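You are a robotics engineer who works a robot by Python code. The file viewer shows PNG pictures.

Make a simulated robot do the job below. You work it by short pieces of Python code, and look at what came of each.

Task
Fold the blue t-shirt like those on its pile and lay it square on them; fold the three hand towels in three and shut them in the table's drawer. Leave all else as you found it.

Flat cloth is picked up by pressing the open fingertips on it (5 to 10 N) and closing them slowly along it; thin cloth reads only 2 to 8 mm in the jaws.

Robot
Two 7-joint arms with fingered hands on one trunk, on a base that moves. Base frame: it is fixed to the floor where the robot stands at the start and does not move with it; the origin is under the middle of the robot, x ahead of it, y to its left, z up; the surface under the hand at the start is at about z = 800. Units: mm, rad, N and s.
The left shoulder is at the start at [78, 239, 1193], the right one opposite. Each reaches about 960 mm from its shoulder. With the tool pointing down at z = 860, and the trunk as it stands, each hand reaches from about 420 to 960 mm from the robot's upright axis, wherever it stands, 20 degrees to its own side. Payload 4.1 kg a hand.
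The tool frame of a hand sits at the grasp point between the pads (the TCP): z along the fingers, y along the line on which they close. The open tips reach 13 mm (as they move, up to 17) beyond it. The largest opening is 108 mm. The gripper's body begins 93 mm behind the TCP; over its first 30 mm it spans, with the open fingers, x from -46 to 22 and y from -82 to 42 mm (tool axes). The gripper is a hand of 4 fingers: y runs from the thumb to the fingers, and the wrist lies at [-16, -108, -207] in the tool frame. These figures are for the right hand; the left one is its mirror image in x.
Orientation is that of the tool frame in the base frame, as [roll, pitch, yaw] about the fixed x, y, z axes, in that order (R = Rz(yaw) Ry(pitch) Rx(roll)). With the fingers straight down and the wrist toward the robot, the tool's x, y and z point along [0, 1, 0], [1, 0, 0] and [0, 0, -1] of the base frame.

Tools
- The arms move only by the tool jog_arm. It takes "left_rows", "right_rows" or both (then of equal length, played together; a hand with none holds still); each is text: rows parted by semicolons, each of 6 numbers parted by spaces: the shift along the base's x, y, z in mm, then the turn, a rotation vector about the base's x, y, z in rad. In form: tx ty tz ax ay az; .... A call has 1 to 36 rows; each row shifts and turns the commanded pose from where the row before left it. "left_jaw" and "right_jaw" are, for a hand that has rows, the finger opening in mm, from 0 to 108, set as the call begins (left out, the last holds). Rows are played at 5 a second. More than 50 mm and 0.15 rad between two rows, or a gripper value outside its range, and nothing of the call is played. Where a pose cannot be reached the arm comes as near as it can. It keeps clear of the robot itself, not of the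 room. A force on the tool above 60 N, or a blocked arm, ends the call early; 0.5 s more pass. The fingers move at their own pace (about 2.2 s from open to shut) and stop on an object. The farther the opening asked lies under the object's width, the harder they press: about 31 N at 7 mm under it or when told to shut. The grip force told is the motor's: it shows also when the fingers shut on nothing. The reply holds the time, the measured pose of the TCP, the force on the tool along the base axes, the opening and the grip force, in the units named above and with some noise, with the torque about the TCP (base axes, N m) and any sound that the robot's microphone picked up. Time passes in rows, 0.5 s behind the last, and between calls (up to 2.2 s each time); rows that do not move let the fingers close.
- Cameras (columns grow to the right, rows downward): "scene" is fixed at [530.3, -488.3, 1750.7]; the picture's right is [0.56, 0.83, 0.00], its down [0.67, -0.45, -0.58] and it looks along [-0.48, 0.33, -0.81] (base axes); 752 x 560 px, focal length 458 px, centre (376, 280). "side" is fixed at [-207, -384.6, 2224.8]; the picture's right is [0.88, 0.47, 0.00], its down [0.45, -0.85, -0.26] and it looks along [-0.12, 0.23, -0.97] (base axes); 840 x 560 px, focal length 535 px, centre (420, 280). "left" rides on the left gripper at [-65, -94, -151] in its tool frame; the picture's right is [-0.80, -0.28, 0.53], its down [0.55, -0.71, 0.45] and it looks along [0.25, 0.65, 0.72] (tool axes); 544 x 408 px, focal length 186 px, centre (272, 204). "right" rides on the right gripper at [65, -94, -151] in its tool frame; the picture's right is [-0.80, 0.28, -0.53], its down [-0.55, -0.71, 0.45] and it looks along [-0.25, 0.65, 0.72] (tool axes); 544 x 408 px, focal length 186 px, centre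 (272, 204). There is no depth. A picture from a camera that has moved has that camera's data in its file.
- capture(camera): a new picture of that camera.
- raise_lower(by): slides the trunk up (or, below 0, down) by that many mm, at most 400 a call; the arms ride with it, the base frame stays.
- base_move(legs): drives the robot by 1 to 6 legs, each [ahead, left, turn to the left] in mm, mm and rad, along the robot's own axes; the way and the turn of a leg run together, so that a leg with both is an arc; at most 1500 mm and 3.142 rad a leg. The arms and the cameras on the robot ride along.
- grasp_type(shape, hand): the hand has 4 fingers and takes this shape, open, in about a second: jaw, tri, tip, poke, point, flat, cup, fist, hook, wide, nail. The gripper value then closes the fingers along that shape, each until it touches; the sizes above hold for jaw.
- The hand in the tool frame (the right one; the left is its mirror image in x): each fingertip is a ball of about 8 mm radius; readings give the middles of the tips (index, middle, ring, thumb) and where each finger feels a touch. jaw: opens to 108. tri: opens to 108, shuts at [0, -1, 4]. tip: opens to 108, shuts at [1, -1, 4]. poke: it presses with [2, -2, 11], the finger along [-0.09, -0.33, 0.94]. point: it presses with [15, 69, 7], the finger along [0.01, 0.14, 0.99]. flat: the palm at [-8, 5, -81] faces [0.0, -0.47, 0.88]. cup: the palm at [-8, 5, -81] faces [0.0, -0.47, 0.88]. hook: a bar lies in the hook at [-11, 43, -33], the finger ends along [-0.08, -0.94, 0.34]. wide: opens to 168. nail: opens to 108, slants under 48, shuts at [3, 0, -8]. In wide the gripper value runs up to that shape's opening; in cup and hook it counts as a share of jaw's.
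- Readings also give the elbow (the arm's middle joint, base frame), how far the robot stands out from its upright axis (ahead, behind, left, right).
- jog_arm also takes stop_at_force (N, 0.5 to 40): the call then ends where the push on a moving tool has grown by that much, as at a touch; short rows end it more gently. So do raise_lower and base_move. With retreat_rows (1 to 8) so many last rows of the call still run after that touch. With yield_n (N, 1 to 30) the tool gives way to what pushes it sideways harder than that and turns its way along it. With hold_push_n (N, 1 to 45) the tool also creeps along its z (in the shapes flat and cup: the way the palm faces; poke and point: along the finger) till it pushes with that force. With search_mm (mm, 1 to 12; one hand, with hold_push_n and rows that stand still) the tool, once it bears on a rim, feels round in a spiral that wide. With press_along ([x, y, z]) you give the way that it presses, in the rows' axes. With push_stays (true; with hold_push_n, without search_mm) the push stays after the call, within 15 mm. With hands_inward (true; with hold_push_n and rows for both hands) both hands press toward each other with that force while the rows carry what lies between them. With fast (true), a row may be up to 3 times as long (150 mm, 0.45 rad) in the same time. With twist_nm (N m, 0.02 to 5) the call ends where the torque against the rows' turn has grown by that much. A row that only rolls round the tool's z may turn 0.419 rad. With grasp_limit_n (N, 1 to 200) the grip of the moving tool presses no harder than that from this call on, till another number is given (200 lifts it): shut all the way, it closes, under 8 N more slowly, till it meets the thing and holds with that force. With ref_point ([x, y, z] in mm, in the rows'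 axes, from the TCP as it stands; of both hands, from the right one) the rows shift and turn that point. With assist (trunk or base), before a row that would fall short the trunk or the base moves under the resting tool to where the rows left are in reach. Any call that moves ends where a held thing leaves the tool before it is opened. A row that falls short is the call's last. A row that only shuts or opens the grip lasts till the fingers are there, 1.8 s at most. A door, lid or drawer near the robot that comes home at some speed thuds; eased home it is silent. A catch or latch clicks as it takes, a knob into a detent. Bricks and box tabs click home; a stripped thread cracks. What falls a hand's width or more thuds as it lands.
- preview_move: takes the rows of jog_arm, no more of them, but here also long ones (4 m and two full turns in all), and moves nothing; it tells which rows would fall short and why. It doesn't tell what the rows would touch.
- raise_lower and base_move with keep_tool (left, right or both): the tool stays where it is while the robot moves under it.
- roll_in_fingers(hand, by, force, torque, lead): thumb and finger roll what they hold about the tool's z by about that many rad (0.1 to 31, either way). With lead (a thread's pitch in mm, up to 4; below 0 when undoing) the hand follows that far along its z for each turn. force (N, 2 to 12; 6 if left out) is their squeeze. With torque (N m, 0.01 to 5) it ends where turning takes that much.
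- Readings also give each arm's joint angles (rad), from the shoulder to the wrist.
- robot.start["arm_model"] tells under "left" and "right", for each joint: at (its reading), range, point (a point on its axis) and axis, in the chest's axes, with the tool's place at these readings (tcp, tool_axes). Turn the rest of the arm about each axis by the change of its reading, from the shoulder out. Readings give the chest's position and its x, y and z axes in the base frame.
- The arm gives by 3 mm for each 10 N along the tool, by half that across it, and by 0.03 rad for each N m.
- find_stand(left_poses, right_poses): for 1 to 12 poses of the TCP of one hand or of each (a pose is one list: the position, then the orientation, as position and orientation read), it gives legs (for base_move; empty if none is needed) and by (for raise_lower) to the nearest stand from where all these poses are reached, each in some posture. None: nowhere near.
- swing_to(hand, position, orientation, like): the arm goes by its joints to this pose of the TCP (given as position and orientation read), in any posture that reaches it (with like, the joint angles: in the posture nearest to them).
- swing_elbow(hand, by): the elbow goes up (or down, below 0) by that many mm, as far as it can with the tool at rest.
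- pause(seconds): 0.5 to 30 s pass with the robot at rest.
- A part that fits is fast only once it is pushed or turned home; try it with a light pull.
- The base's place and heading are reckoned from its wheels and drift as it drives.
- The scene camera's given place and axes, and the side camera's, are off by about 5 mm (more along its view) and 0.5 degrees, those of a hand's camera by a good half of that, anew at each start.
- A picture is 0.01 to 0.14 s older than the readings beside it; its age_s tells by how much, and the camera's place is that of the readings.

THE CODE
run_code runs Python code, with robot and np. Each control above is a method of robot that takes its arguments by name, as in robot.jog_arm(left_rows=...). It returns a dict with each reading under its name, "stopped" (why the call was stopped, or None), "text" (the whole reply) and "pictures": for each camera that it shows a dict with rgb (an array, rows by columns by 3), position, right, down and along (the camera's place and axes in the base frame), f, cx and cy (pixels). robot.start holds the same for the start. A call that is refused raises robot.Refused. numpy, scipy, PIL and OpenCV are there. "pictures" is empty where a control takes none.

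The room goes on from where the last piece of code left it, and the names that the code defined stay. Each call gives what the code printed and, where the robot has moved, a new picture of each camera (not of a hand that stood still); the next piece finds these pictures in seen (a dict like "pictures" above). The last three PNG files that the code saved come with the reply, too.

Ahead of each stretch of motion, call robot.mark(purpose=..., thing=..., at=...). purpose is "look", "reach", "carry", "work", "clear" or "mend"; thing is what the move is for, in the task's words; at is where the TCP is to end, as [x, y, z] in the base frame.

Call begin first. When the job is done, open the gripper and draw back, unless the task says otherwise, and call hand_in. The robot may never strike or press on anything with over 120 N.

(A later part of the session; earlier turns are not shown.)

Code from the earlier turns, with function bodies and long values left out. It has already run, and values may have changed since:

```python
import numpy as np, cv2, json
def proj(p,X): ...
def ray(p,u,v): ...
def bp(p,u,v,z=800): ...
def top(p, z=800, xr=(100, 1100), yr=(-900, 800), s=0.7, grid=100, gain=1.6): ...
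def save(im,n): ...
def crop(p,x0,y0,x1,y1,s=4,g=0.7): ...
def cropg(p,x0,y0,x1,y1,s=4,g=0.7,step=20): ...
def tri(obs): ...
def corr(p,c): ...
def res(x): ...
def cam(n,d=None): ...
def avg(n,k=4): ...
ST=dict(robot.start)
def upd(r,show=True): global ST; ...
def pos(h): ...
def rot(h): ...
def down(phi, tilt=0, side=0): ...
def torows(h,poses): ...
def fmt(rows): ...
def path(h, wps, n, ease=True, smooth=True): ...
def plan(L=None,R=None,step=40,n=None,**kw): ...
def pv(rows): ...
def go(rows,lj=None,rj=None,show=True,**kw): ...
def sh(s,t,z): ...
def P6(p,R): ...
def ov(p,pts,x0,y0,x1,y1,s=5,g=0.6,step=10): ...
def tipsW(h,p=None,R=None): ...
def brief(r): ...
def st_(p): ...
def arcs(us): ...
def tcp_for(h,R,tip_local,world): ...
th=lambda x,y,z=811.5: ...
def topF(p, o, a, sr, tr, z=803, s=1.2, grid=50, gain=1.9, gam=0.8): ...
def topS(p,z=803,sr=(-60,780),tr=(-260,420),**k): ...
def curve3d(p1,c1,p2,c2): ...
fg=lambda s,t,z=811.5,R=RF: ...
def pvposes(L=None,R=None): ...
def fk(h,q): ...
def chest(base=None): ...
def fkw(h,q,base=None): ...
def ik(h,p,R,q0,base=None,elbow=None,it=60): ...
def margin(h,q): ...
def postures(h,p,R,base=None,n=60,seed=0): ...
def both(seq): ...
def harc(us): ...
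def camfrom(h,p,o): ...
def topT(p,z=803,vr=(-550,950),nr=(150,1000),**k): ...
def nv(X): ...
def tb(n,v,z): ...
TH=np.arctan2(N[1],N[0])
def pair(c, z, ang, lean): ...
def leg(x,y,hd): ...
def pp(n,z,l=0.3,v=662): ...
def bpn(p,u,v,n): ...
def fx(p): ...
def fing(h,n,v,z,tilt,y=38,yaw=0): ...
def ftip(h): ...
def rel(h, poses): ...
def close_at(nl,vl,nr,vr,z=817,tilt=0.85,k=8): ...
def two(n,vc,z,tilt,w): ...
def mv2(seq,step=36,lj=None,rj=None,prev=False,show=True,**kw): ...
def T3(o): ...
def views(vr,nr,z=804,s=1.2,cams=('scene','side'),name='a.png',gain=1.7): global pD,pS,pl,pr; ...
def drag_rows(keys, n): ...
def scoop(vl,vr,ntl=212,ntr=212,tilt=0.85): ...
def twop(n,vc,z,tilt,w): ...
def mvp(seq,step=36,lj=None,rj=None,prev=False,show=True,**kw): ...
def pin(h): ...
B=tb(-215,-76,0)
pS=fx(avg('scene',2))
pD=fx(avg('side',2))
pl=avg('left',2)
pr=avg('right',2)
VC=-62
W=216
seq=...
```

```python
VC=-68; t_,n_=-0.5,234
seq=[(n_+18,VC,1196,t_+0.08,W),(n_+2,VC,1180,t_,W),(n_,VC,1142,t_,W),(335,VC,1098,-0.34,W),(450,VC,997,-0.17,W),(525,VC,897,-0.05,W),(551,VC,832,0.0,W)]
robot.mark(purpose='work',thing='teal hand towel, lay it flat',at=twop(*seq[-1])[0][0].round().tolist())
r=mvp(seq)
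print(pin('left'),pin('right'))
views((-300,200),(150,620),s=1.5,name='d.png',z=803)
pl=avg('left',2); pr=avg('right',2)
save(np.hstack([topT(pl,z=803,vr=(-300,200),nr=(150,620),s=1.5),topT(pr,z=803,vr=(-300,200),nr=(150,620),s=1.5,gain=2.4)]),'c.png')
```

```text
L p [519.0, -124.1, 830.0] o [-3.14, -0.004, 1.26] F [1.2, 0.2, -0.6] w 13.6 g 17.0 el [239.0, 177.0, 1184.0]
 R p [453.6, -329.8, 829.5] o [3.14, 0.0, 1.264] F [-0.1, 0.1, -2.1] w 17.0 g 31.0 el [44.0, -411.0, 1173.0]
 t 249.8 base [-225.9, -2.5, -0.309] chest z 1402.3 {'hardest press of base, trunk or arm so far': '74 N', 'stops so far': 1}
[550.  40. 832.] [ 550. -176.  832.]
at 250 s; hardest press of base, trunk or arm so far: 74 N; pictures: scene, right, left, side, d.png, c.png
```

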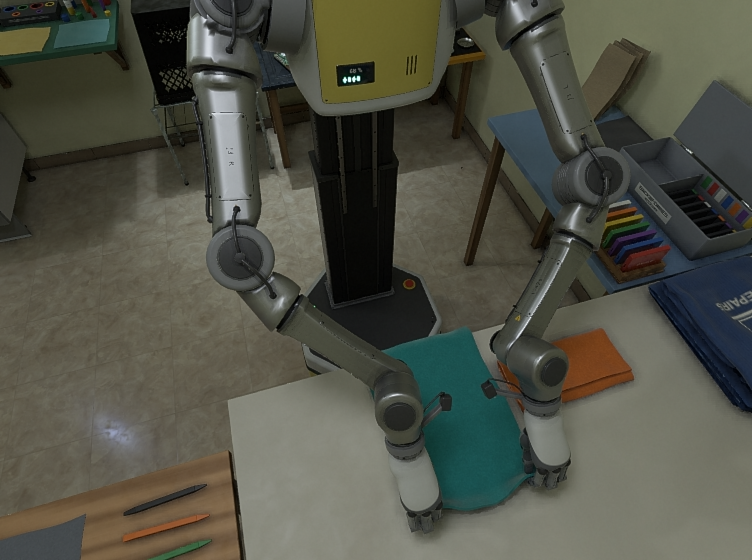

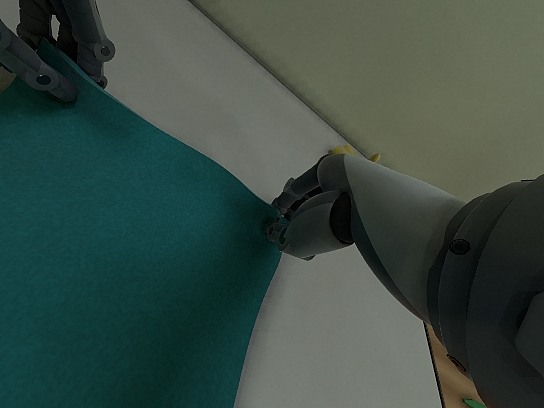

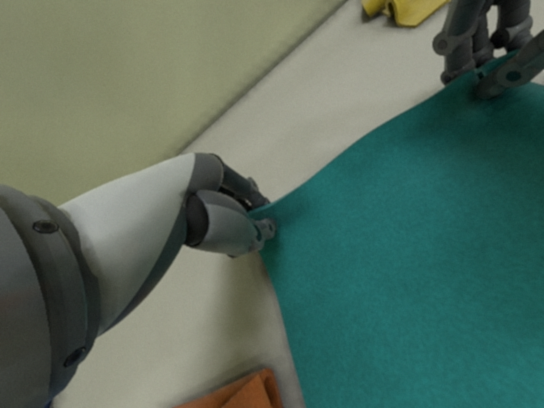

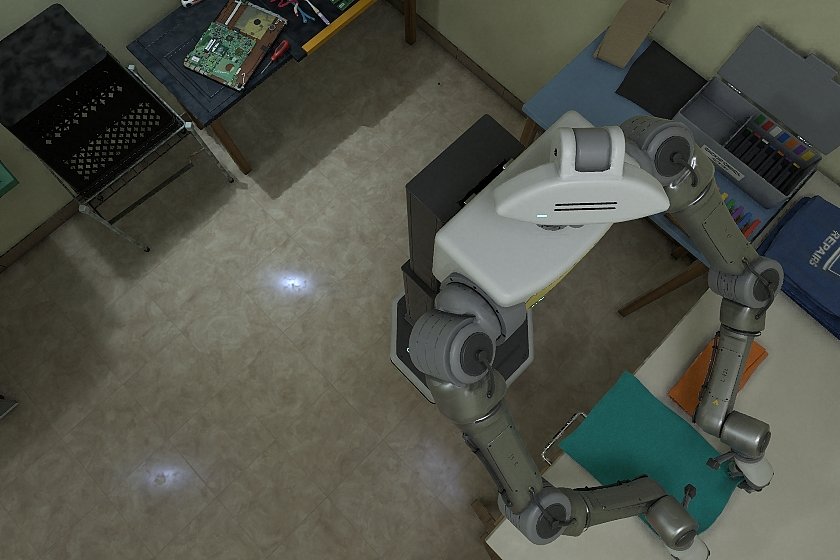

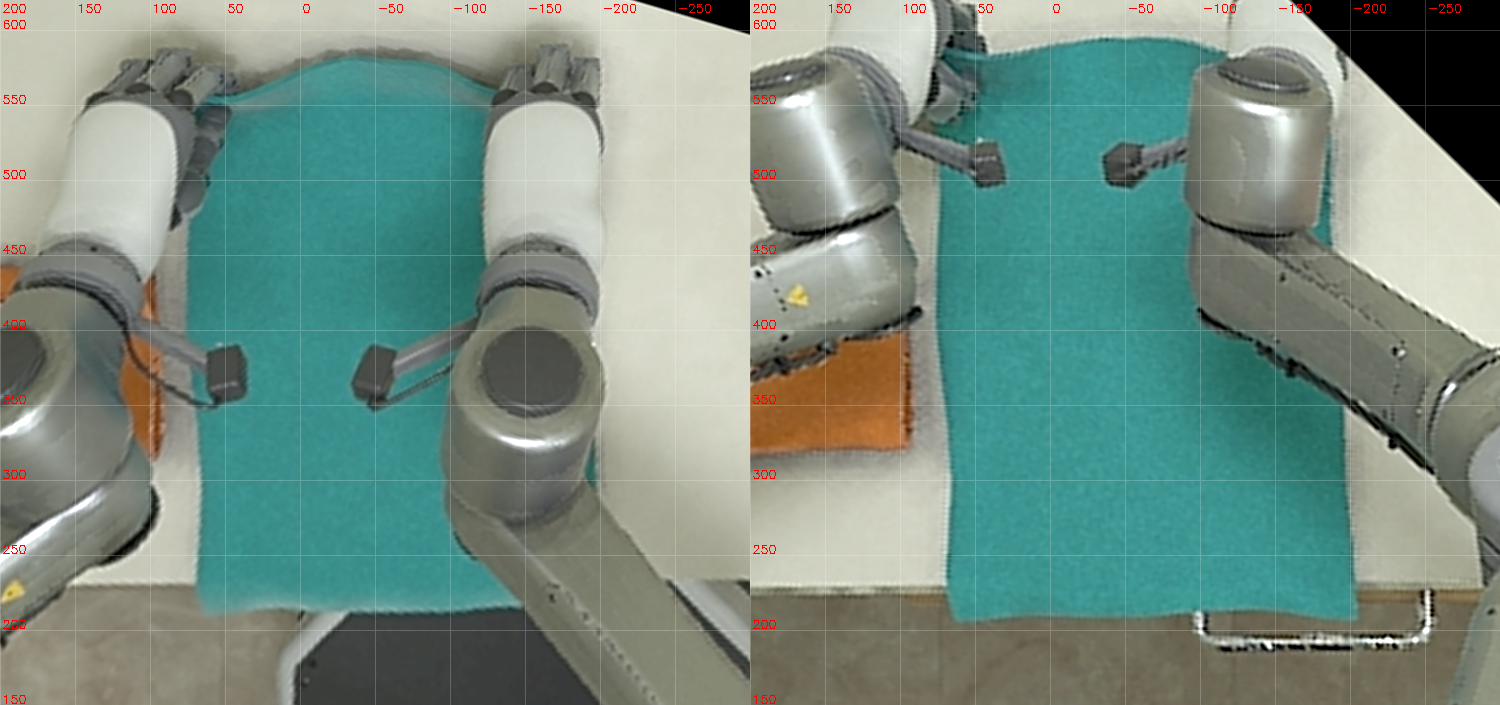

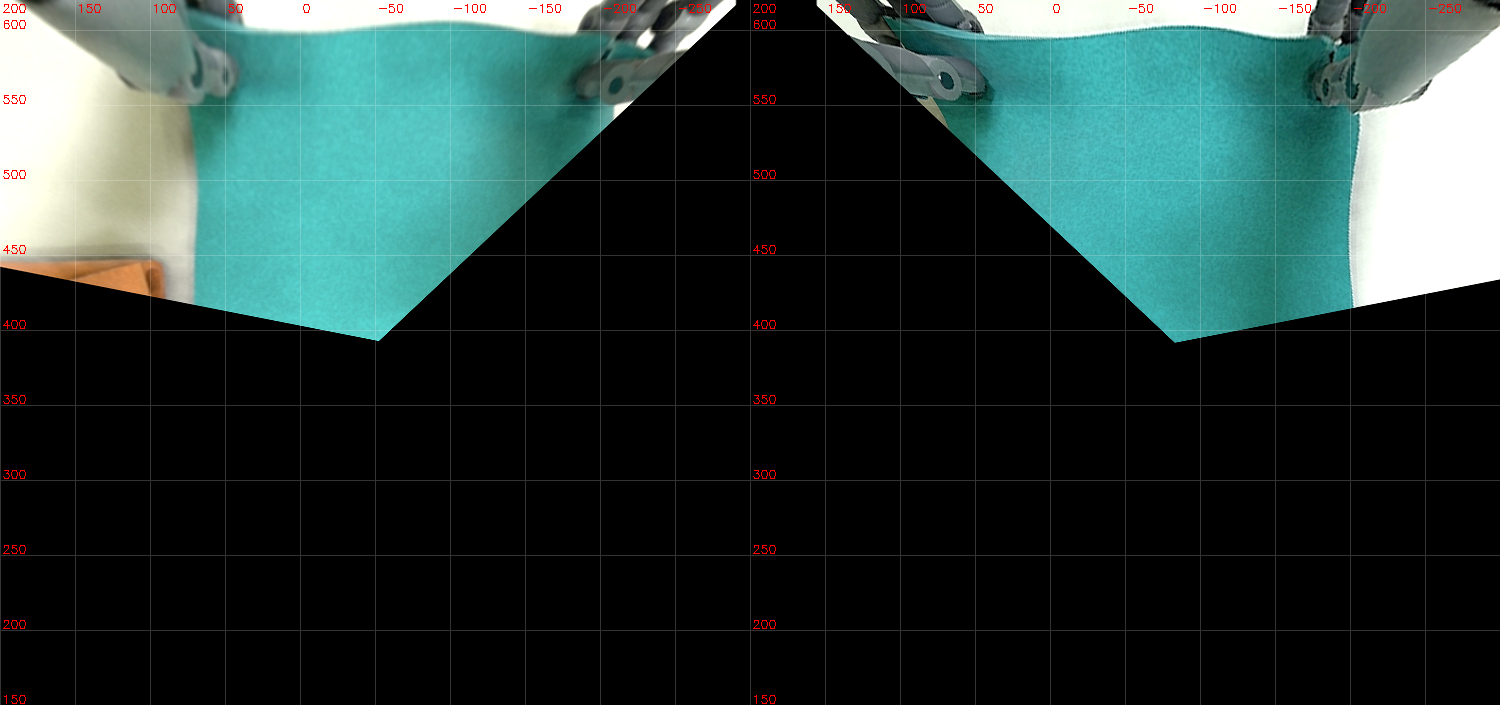

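```python
W=219; VC=-67
seq=[(522,VC,868,0.15,W),(460,VC,888,0.38,W),(396,VC,868,0.62,W),(361,VC,835,0.72,W)]
mvp(seq,prev=True,step=30)
robot.mark(purpose='work',thing='teal hand towel, first fold',at=twop(*seq[-1])[0][0].round().tolist())
r=mvp(seq,step=30,lj=0,rj=0)
print(pin('left'),pin('right'),ST['left_fingertips'],ST['right_fingertips'])
views((-300,200),(150,520),s=1.5,name='d.png',z=808)
pl=avg('left',2); pr=avg('right',2)
save(np.hstack([cropg(pl,200,40,544,320,2),cropg(pr,0,40,344,320,2,g=0.5)]),'c.png')
```

```text
9 every row is in reach

 L p [345.2, -66.0, 822.1] o [2.419, 0.009, 1.264] F [0.5, -2.0, -0.4] w 12.9 g 31.2 el [114.0, 295.0, 1087.0]
 R p [278.5, -273.8, 822.7] o [2.421, -0.003, 1.261] F [-1.0, 1.1, -0.9] w 17.0 g 30.6 el [-127.0, -435.0, 1078.0]
 t 252.3 base [-225.8, -2.5, -0.309] chest z 1402.6 {'hardest press of base, trunk or arm so far': '74 N', 'stops so far': 1}
[361.  42. 836.] [ 361. -176.  836.] [[-8.1, 28.4, 5.2], [11.7, 22.3, 3.5], [28.0, 19.6, 0.1], [-6.0, 15.9, -5.2]] [[7.6, 26.6, 4.7], [-10.3, 26.5, 4.2], [-28.7, 22.6, 0.6], [5.6, 12.2, -4.0]]
at 253 s; hardest press of base, trunk or arm so far: 74 N; pictures: scene, right, left, side, d.png, c.png
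```

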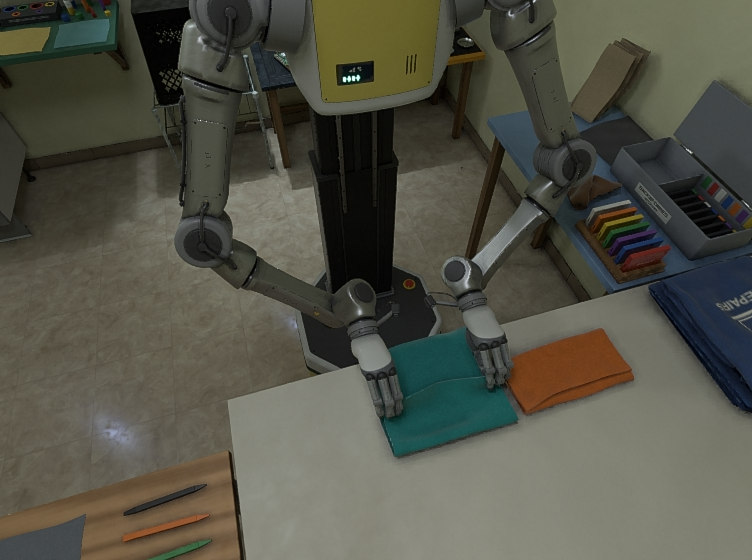

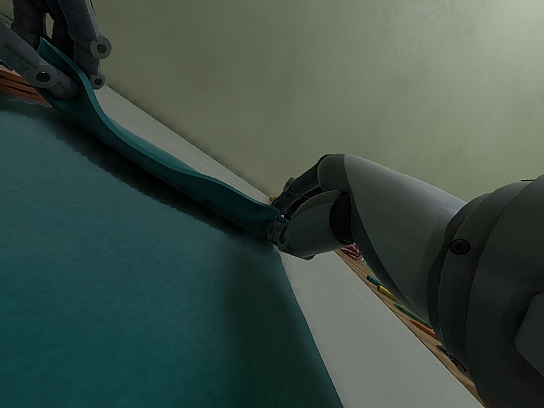

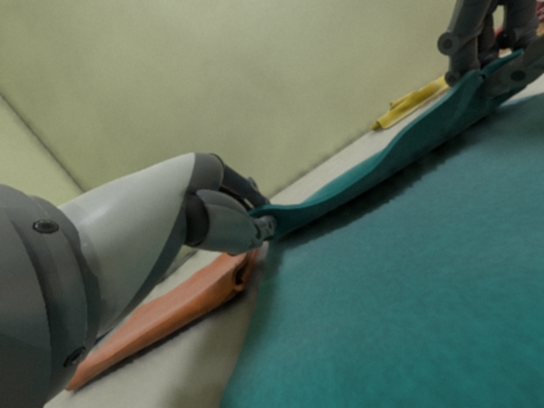

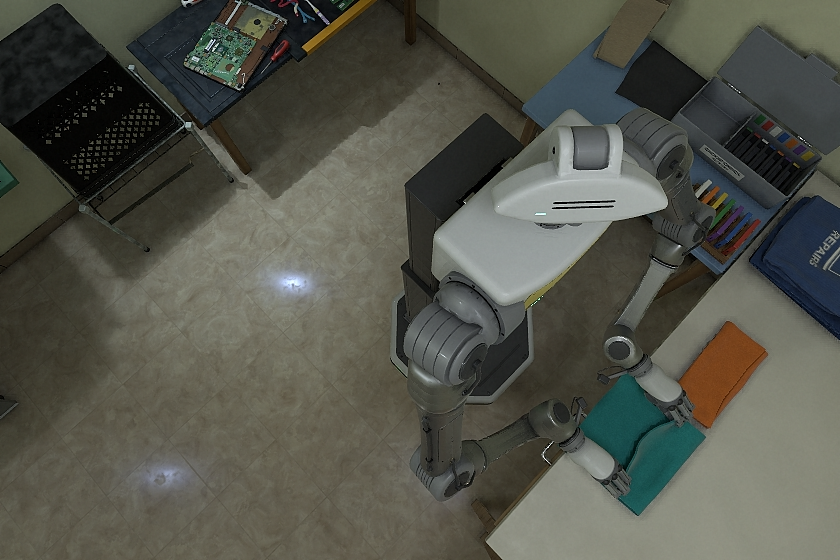

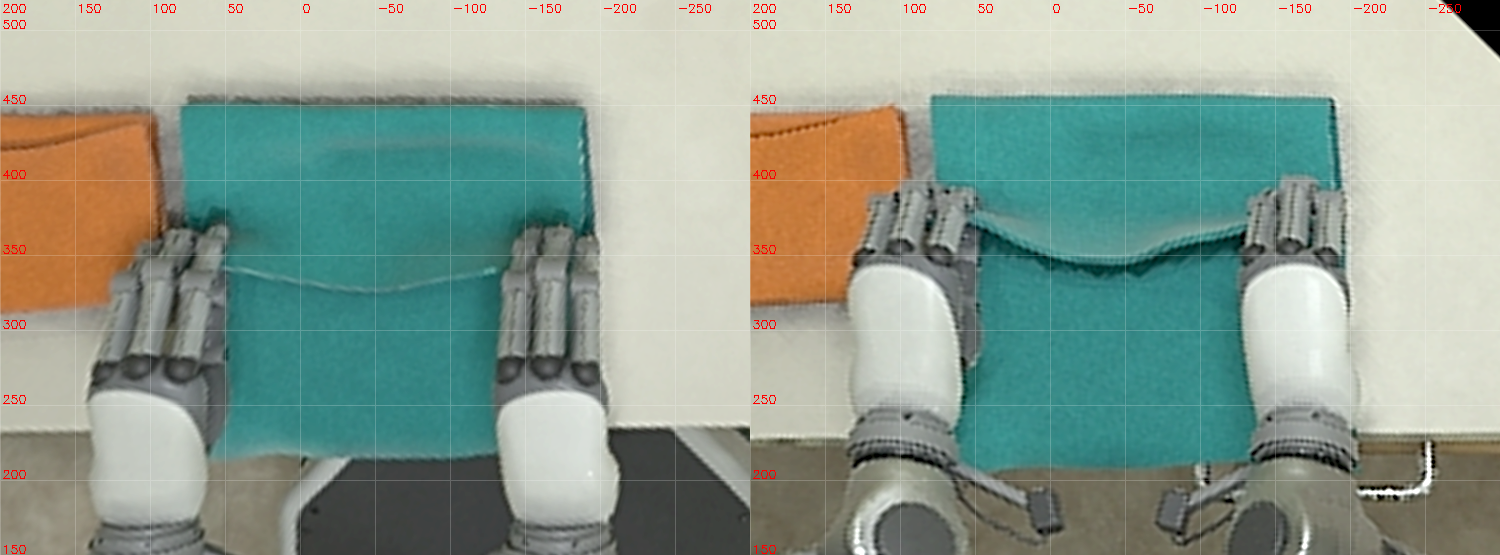

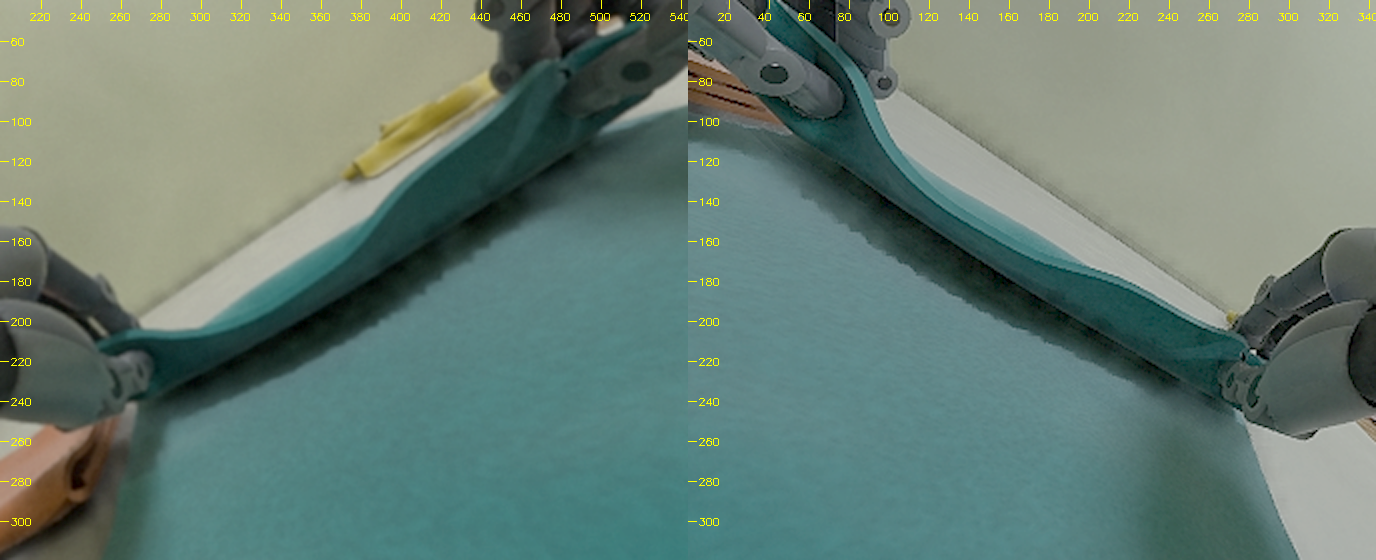

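```python
VL,VR=37,-168
pf=nv(fing('left',236,VL,816,0.85)[0]); print(pf,nv(pos('left')))
keys=[(347,826,0.72),(342,833,0.72),(333,842,0.72),(318,851,0.73),(295,858,0.75),(265,858,0.78),(235,850,0.81),(214,829,0.84),(207,806,0.85),(pf[0],pf[2],0.85)]
u=np.clip((np.arange(10)-2)/5,0,1)
rows={h:torows(h,[(tb(n,v0+(v1-v0)*k,z),down(TH,tilt=t)) for (n,z,t),k in zip(keys,u)]) for h,v0,v1 in(('left',42,VL),('right',-176,VR))}
robot.mark(purpose='reach',thing='teal hand towel, near edge',at=tb(pf[0],VL,pf[2]).round().tolist())
r=go(rows,lj=60,rj=60)
print(ftip('left'),ftip('right'))
views((-300,200),(150,520),s=1.5,name='d.png',z=805)
pl=avg('left',2); pr=avg('right',2)
save(np.hstack([cropg(pl,150,120,420,330,3),cropg(pr,124,120,394,330,3,g=0.55)]),'c.png')
```

```text
[208.  37. 790.] [349.  42. 822.]
 L p [209.6, -28.1, 789.7] o [2.293, -0.002, 1.256] F [0.6, -0.9, -0.7] w 60.2 g 0.0 el [38.0, 312.0, 1056.0]
 R p [146.9, -222.9, 789.2] o [2.293, -0.006, 1.261] F [-1.7, 0.9, -2.4] w 60.5 g 0.1 el [-198.0, -401.0, 1049.0]
 t 255.1 base [-225.8, -2.6, -0.309] chest z 1402.2 {'hardest press of base, trunk or arm so far': '74 N', 'stops so far': 1}
[236.  37. 815.] [ 235. -168.  814.]
at 256 s; hardest press of base, trunk or arm so far: 74 N; pictures: scene, right, left, side, d.png, c.png
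```

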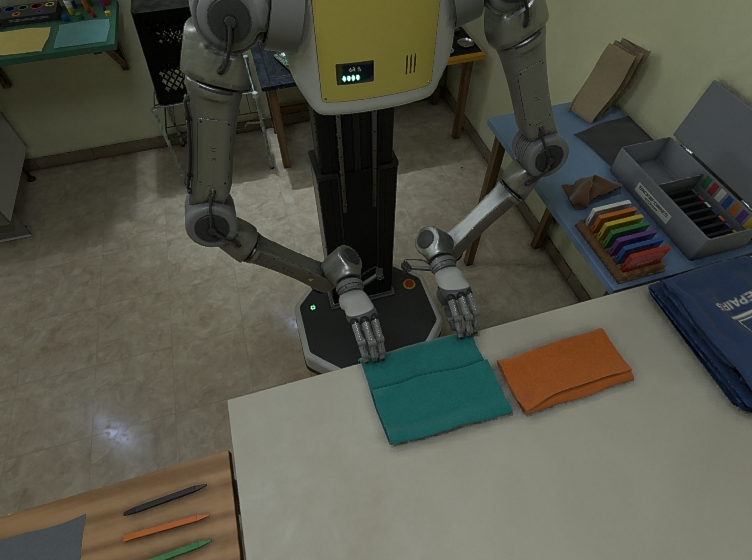

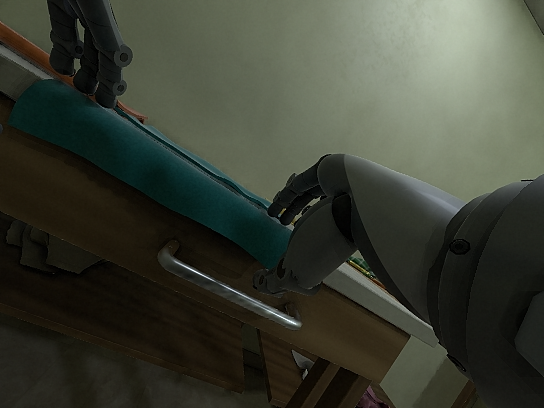

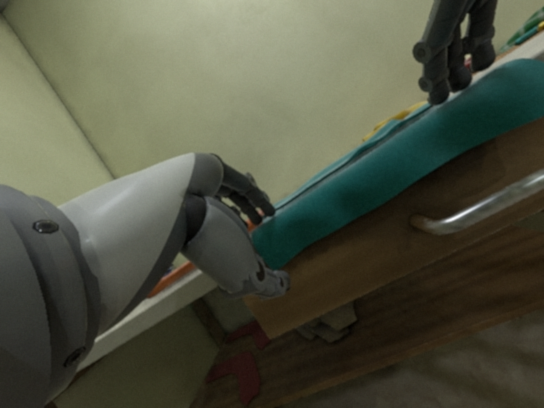

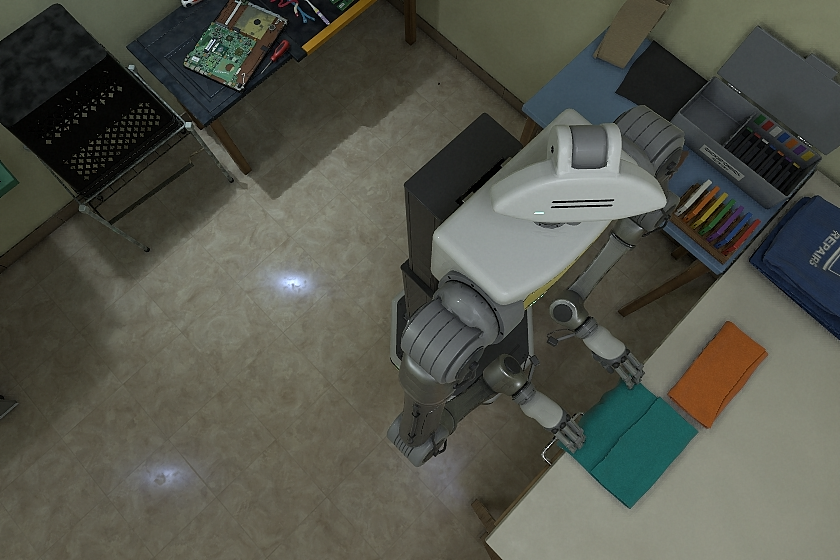

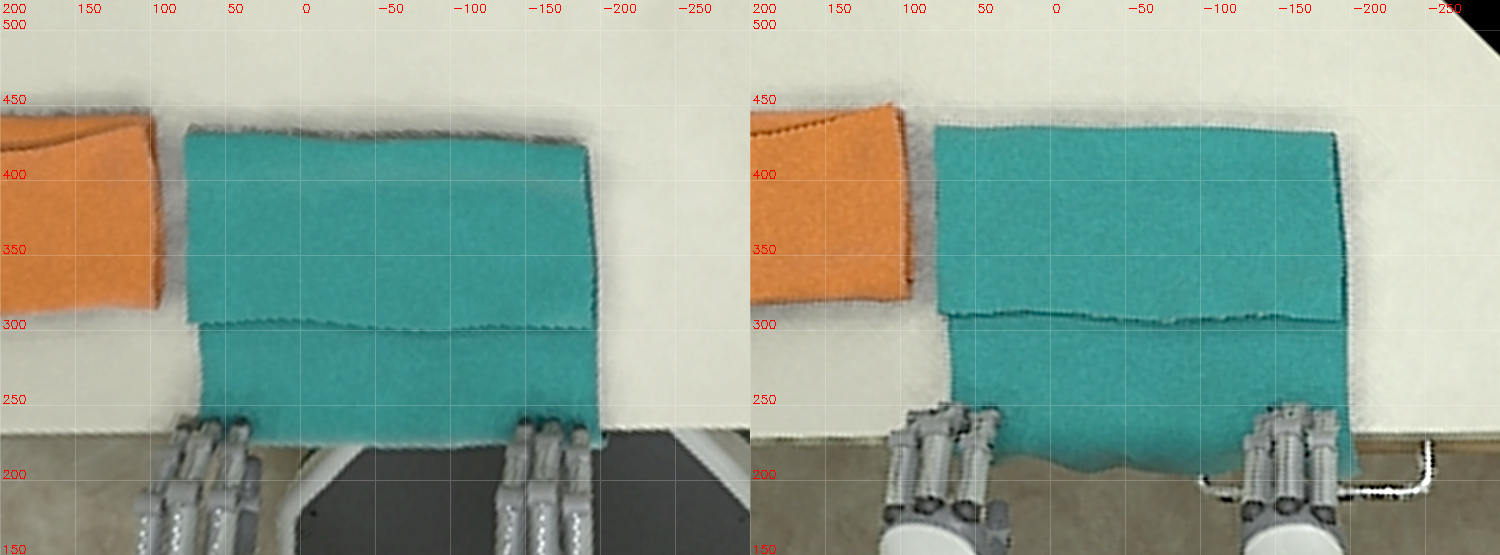

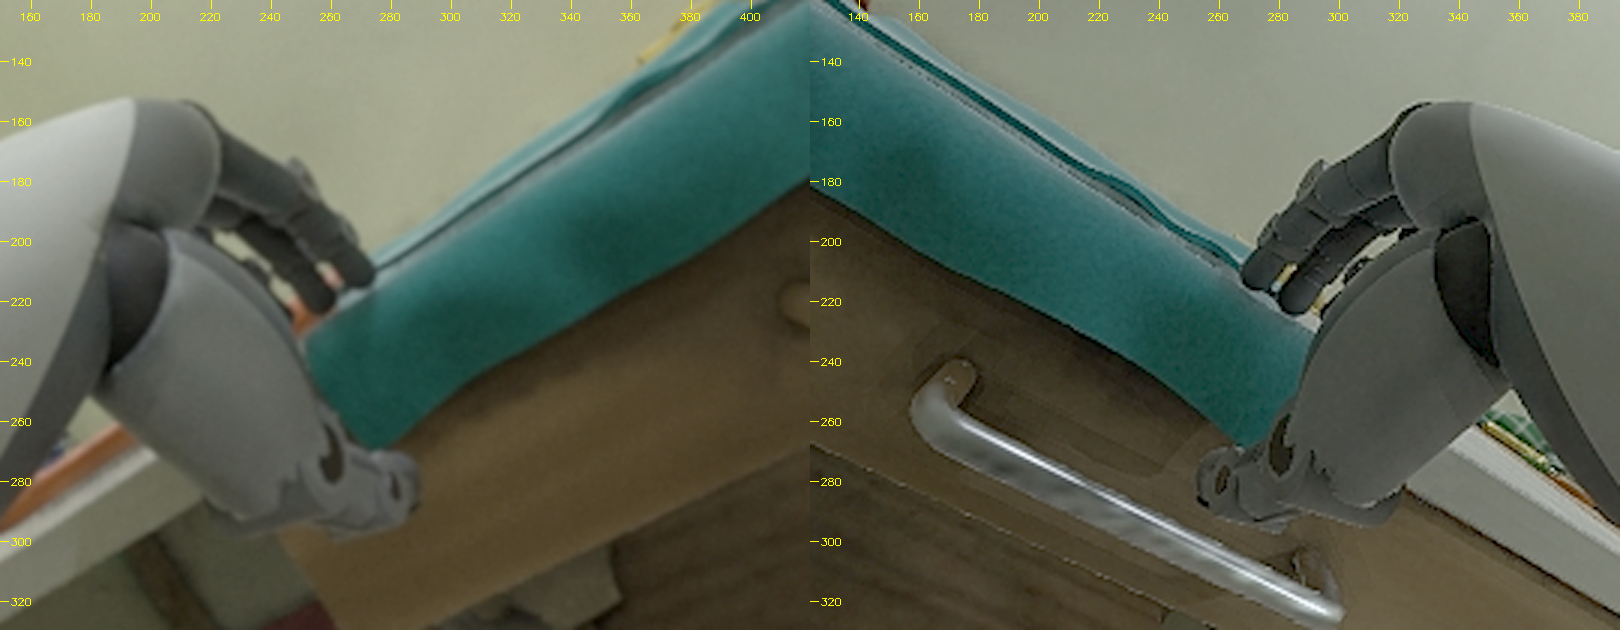

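```python
for n_ in(205,215,225):
    print(n_,[nv(bpn(pl,u,v,n_)).tolist() for u,v in[(283,266),(340,229),(400,192)]],[nv(bpn(pr,u,v,n_)).tolist() for u,v in[(265,265),(220,231),(160,202)]])
for vv,na in((20,213),(-30,203),(-80,204),(-120,202),(-200,204)):
    uv,_=proj(pD,tb(na,vv,805)); print(vv,[nv(bp(pD,uv[0],uv[1],z)).tolist() for z in(775,765)])
save(np.hstack([cropg(pr,0,20,200,220,4,g=0.5),cropg(pl,344,20,544,220,4)]),'c.png')
```

```text
205 [[205.0, 43.0, 765.0], [205.0, -22.0, 768.0], [205.0, -79.0, 770.0]] [[205.0, -177.0, 767.0], [205.0, -121.0, 773.0], [205.0, -66.0, 769.0]]
215 [[215.0, 47.0, 762.0], [215.0, -22.0, 765.0], [215.0, -82.0, 767.0]] [[215.0, -181.0, 764.0], [215.0, -122.0, 770.0], [215.0, -64.0, 766.0]]
225 [[225.0, 51.0, 759.0], [225.0, -22.0, 762.0], [225.0, -85.0, 764.0]] [[225.0, -186.0, 760.0], [225.0, -124.0, 768.0], [225.0, -62.0, 763.0]]
20 [[219.0, 29.0, 775.0], [221.0, 32.0, 765.0]]
-30 [[209.0, -22.0, 775.0], [211.0, -19.0, 765.0]]
-80 [[210.0, -73.0, 775.0], [212.0, -70.0, 765.0]]
-120 [[208.0, -114.0, 775.0], [210.0, -112.0, 765.0]]
-200 [[210.0, -195.0, 775.0], [212.0, -194.0, 765.0]]
at 256 s; hardest press of base, trunk or arm so far: 74 N; pictures: c.png
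```

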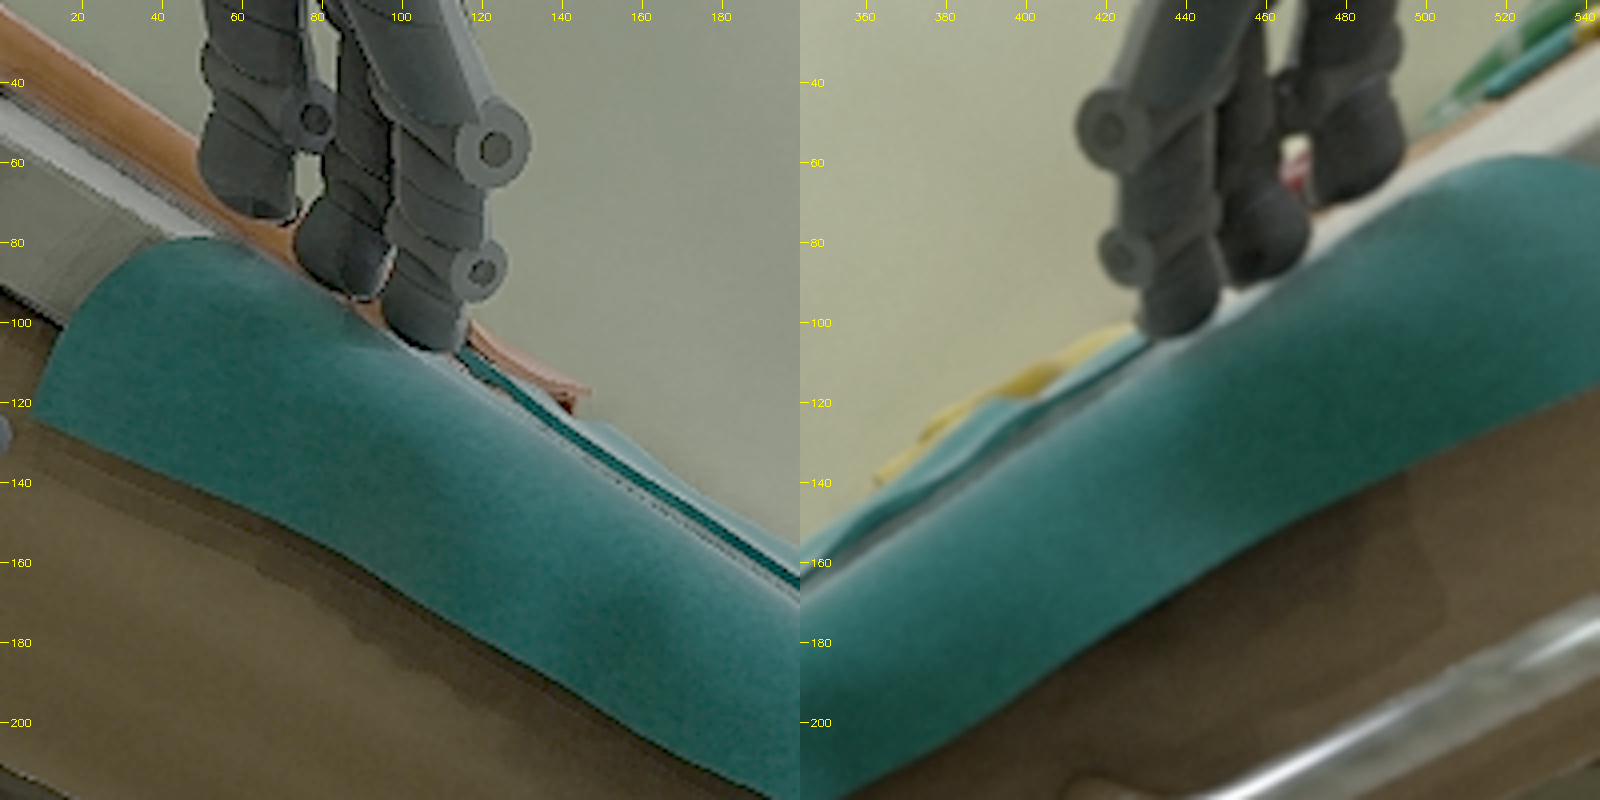

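```python
robot.mark(purpose='mend',thing='teal hand towel, slide it back',at=(pos('left')+tb(21,0,-4)).round().tolist())
mk=lambda dz:[np.r_[tb(1,0,dz),0,0,0]]+[np.r_[tb(5,0,0),0,0,0]]*4
r=go({'left':mk(-4),'right':mk(-3.3)},hold_push_n=3,press_along=[0,0,-1])
print(ftip('left'),ftip('right'))
views((-300,200),(150,520),s=1.5,name='d.png',z=805)
pl=avg('left',2); pr=avg('right',2)
save(np.hstack([cropg(pl,150,120,420,330,3),cropg(pr,124,120,394,330,3,g=0.55)]),'c.png')
```

```text
L p [228.8, -34.0, 784.4] o [2.292, -0.002, 1.256] F [-0.6, -0.7, 1.8] w 60.9 g 0.1 el [45.0, 303.0, 1056.0]
 R p [166.1, -229.3, 783.3] o [2.288, -0.005, 1.26] F [-2.1, 2.3, 3.6] w 61.9 g 0.0 el [-186.0, -396.9, 1048.0]
 t 257.1 base [-225.9, -2.5, -0.309] chest z 1402.2 {'hardest press of base, trunk or arm so far': '74 N', 'stops so far': 1}
[256.  38. 810.] [ 256. -168.  810.]
at 257 s; hardest press of base, trunk or arm so far: 74 N; pictures: scene, right, left, side, d.png, c.png
```

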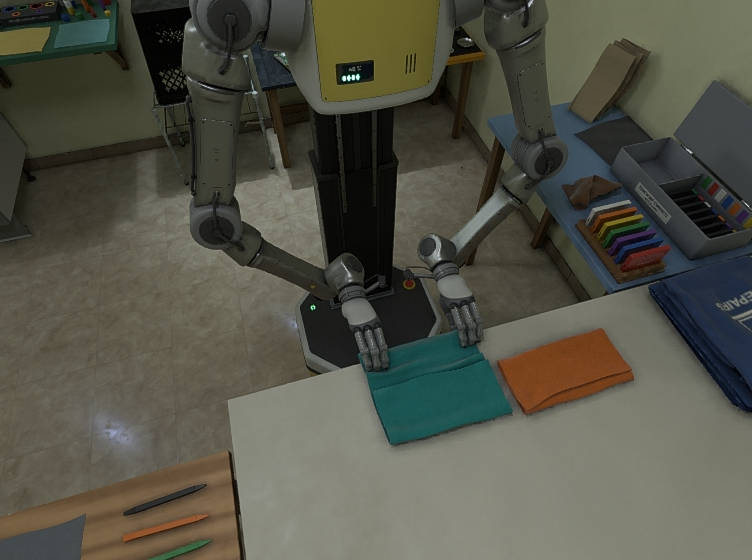

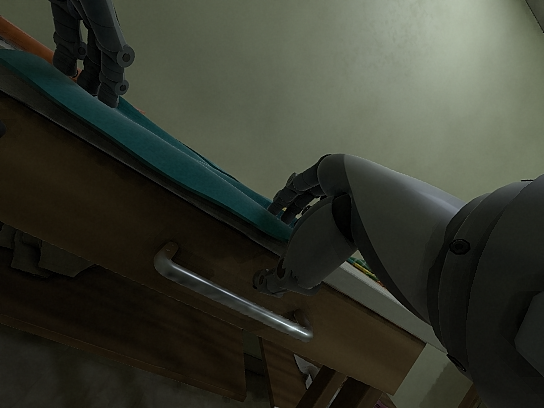

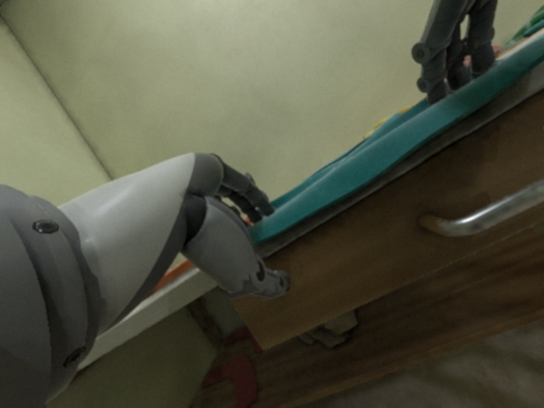

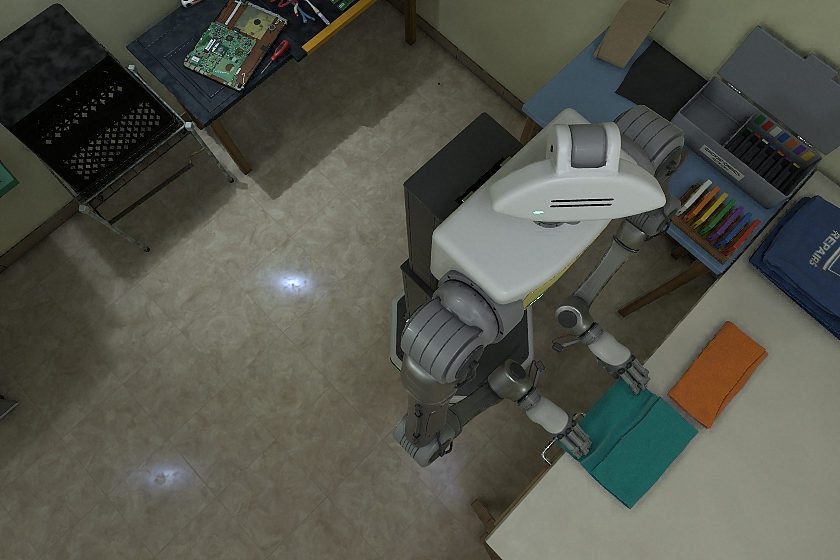

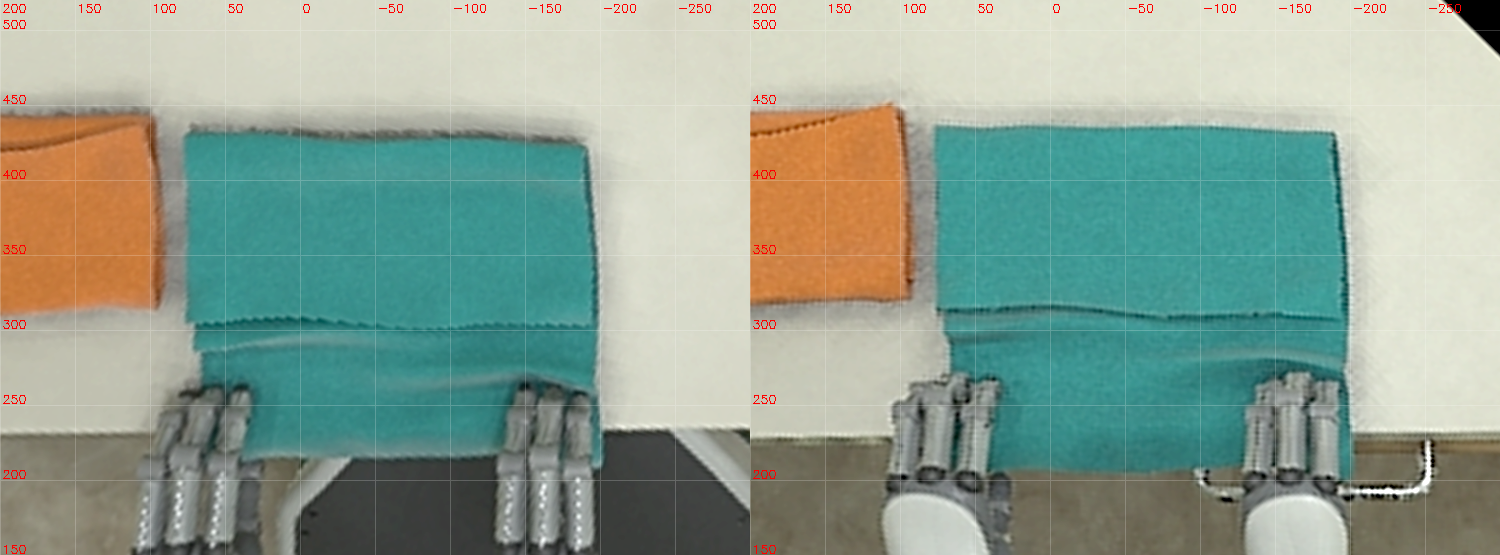

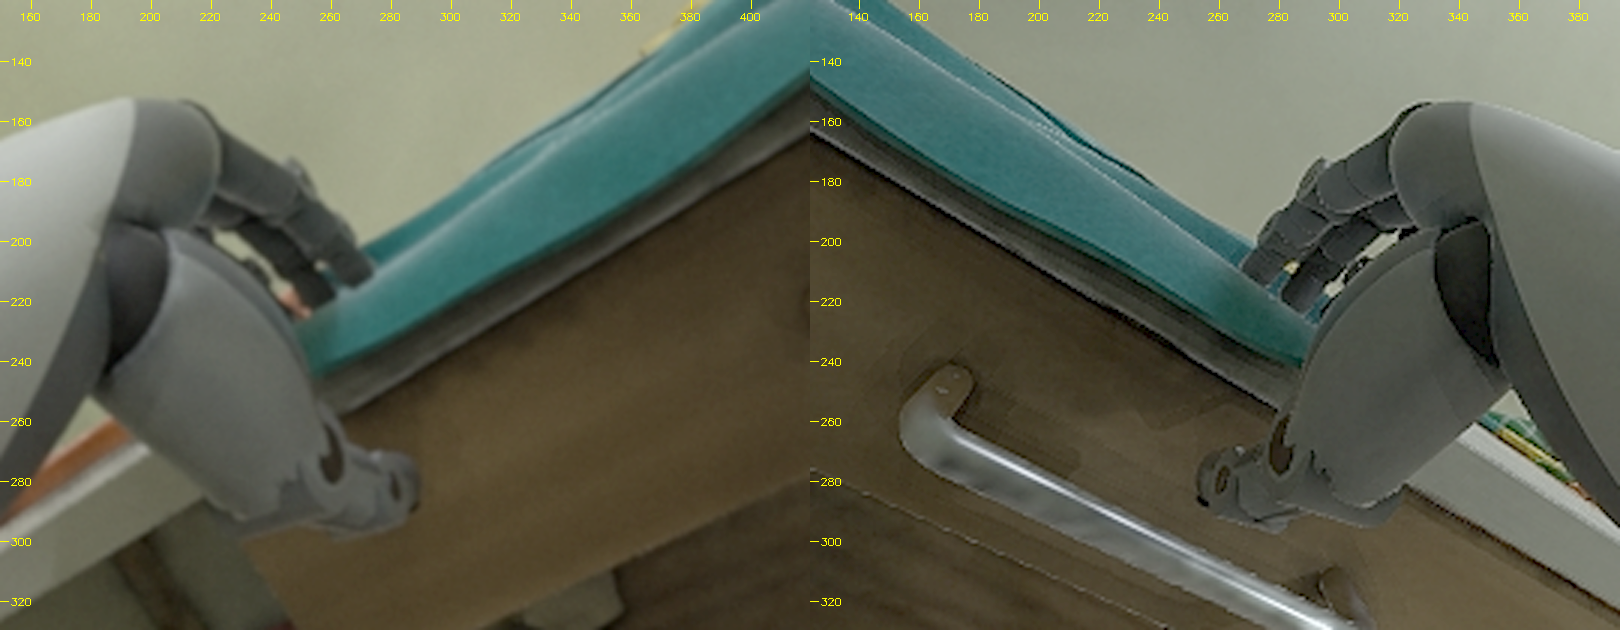

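```python
robot.mark(purpose='reach',thing='teal hand towel, near edge',at=fing('left',214,VL,804,0.85,y=-8.5)[0].round().tolist())
rows={h:torows(h,[fing(h,n,v,z,0.85,y=-38) for n,z in[(212,762),(215,772)]]) for h,v in(('left',VL),('right',VR))}
r=go(rows)
pl=avg('left',2); pr=avg('right',2)
save(np.hstack([cropg(pl,150,120,420,330,3),cropg(pr,124,120,394,330,3,g=0.55)]),'c.png')
```

```text
L p [237.9, -36.9, 802.7] o [2.293, -0.002, 1.265] F [-0.5, -1.1, -0.3] w 59.8 g 0.0 el [51.0, 310.0, 1060.0]
 R p [175.2, -233.4, 801.8] o [2.3, 0.001, 1.261] F [-1.8, 1.6, -1.9] w 60.2 g 0.2 el [-186.0, -410.0, 1054.0]
 t 258.2 base [-225.8, -2.6, -0.309] chest z 1402.1 {'hardest press of base, trunk or arm so far': '74 N', 'stops so far': 1}
at 258 s; hardest press of base, trunk or arm so far: 74 N; pictures: scene, right, left, side, c.png
```

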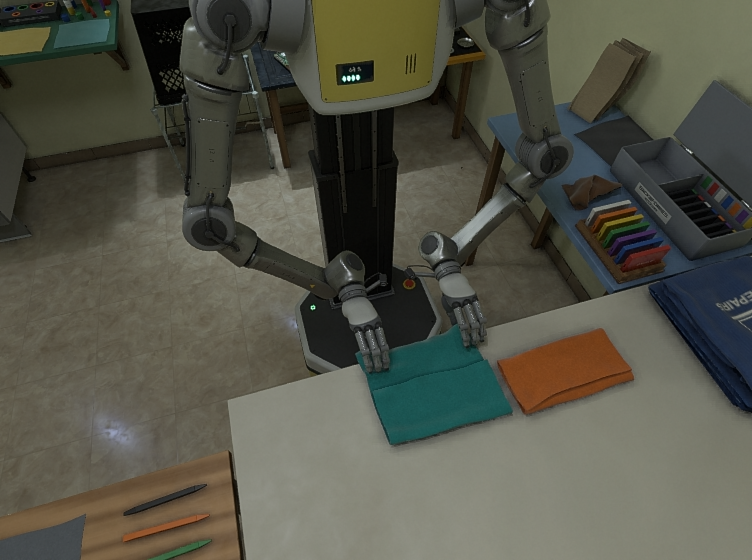

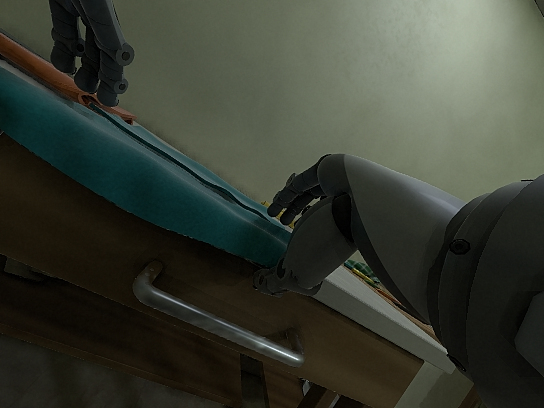

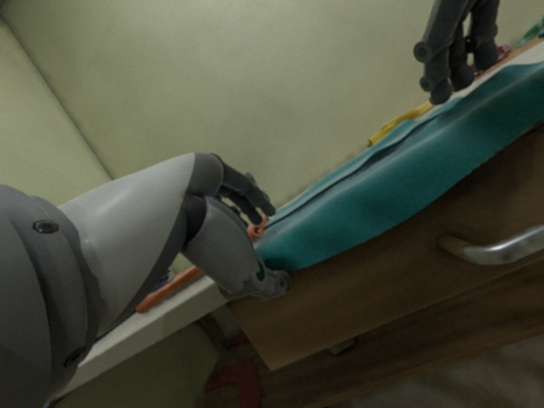

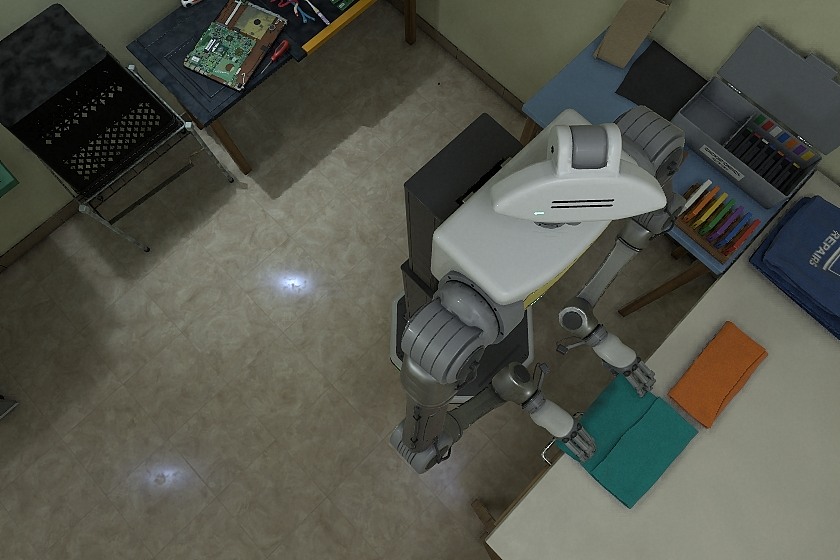

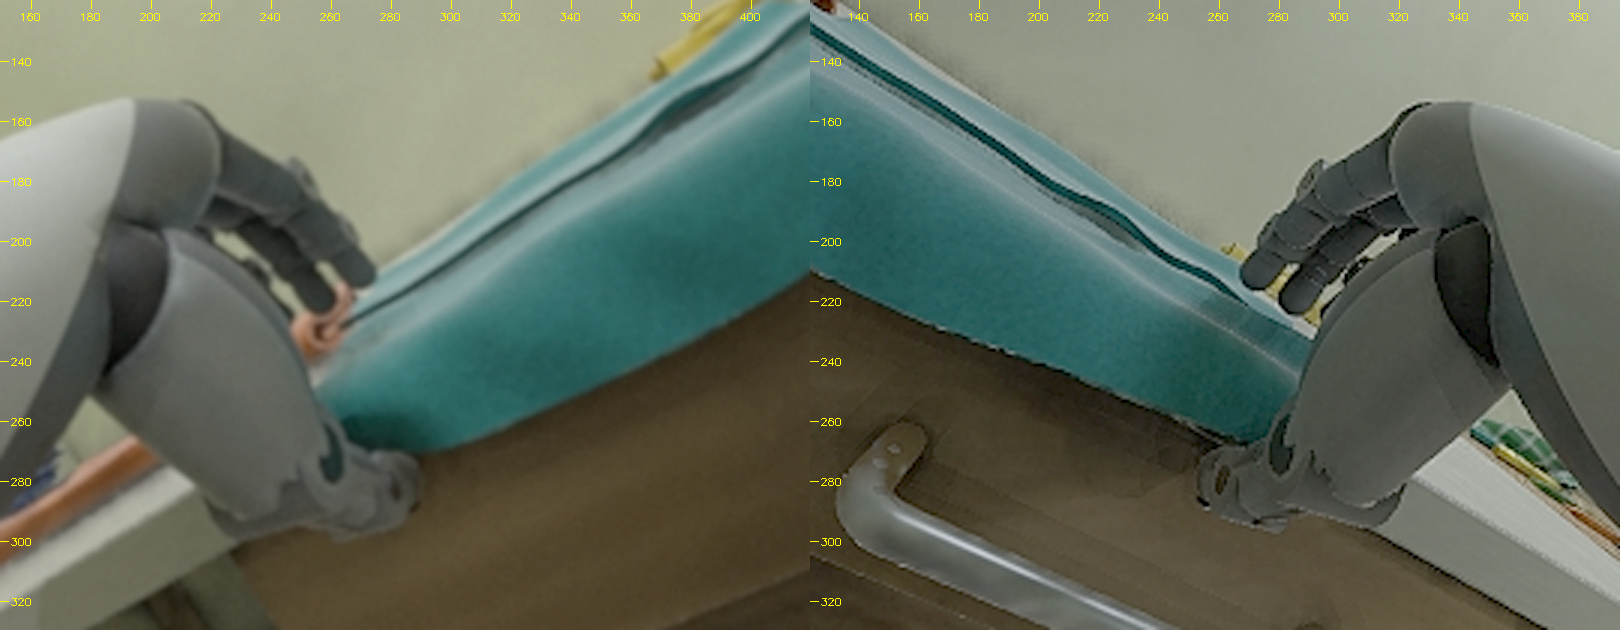

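```python
pS=fx(avg('scene',4)); pD=fx(avg('side',4))
T=[tipsW('left')[3],tipsW('right')[3]]
save(np.hstack([ov(pS,T,340,300,500,400,5),ov(pD,T,540,350,665,475,4)]),'d.png')
pl=avg('left',4); pr=avg('right',4)
save(np.hstack([cropg(pl,240,230,320,310,9,step=10),cropg(pr,224,230,304,310,9,g=0.5,step=10)]),'c.png')
```

```text
at 258 s; hardest press of base, trunk or arm so far: 74 N; pictures: d.png, c.png
```

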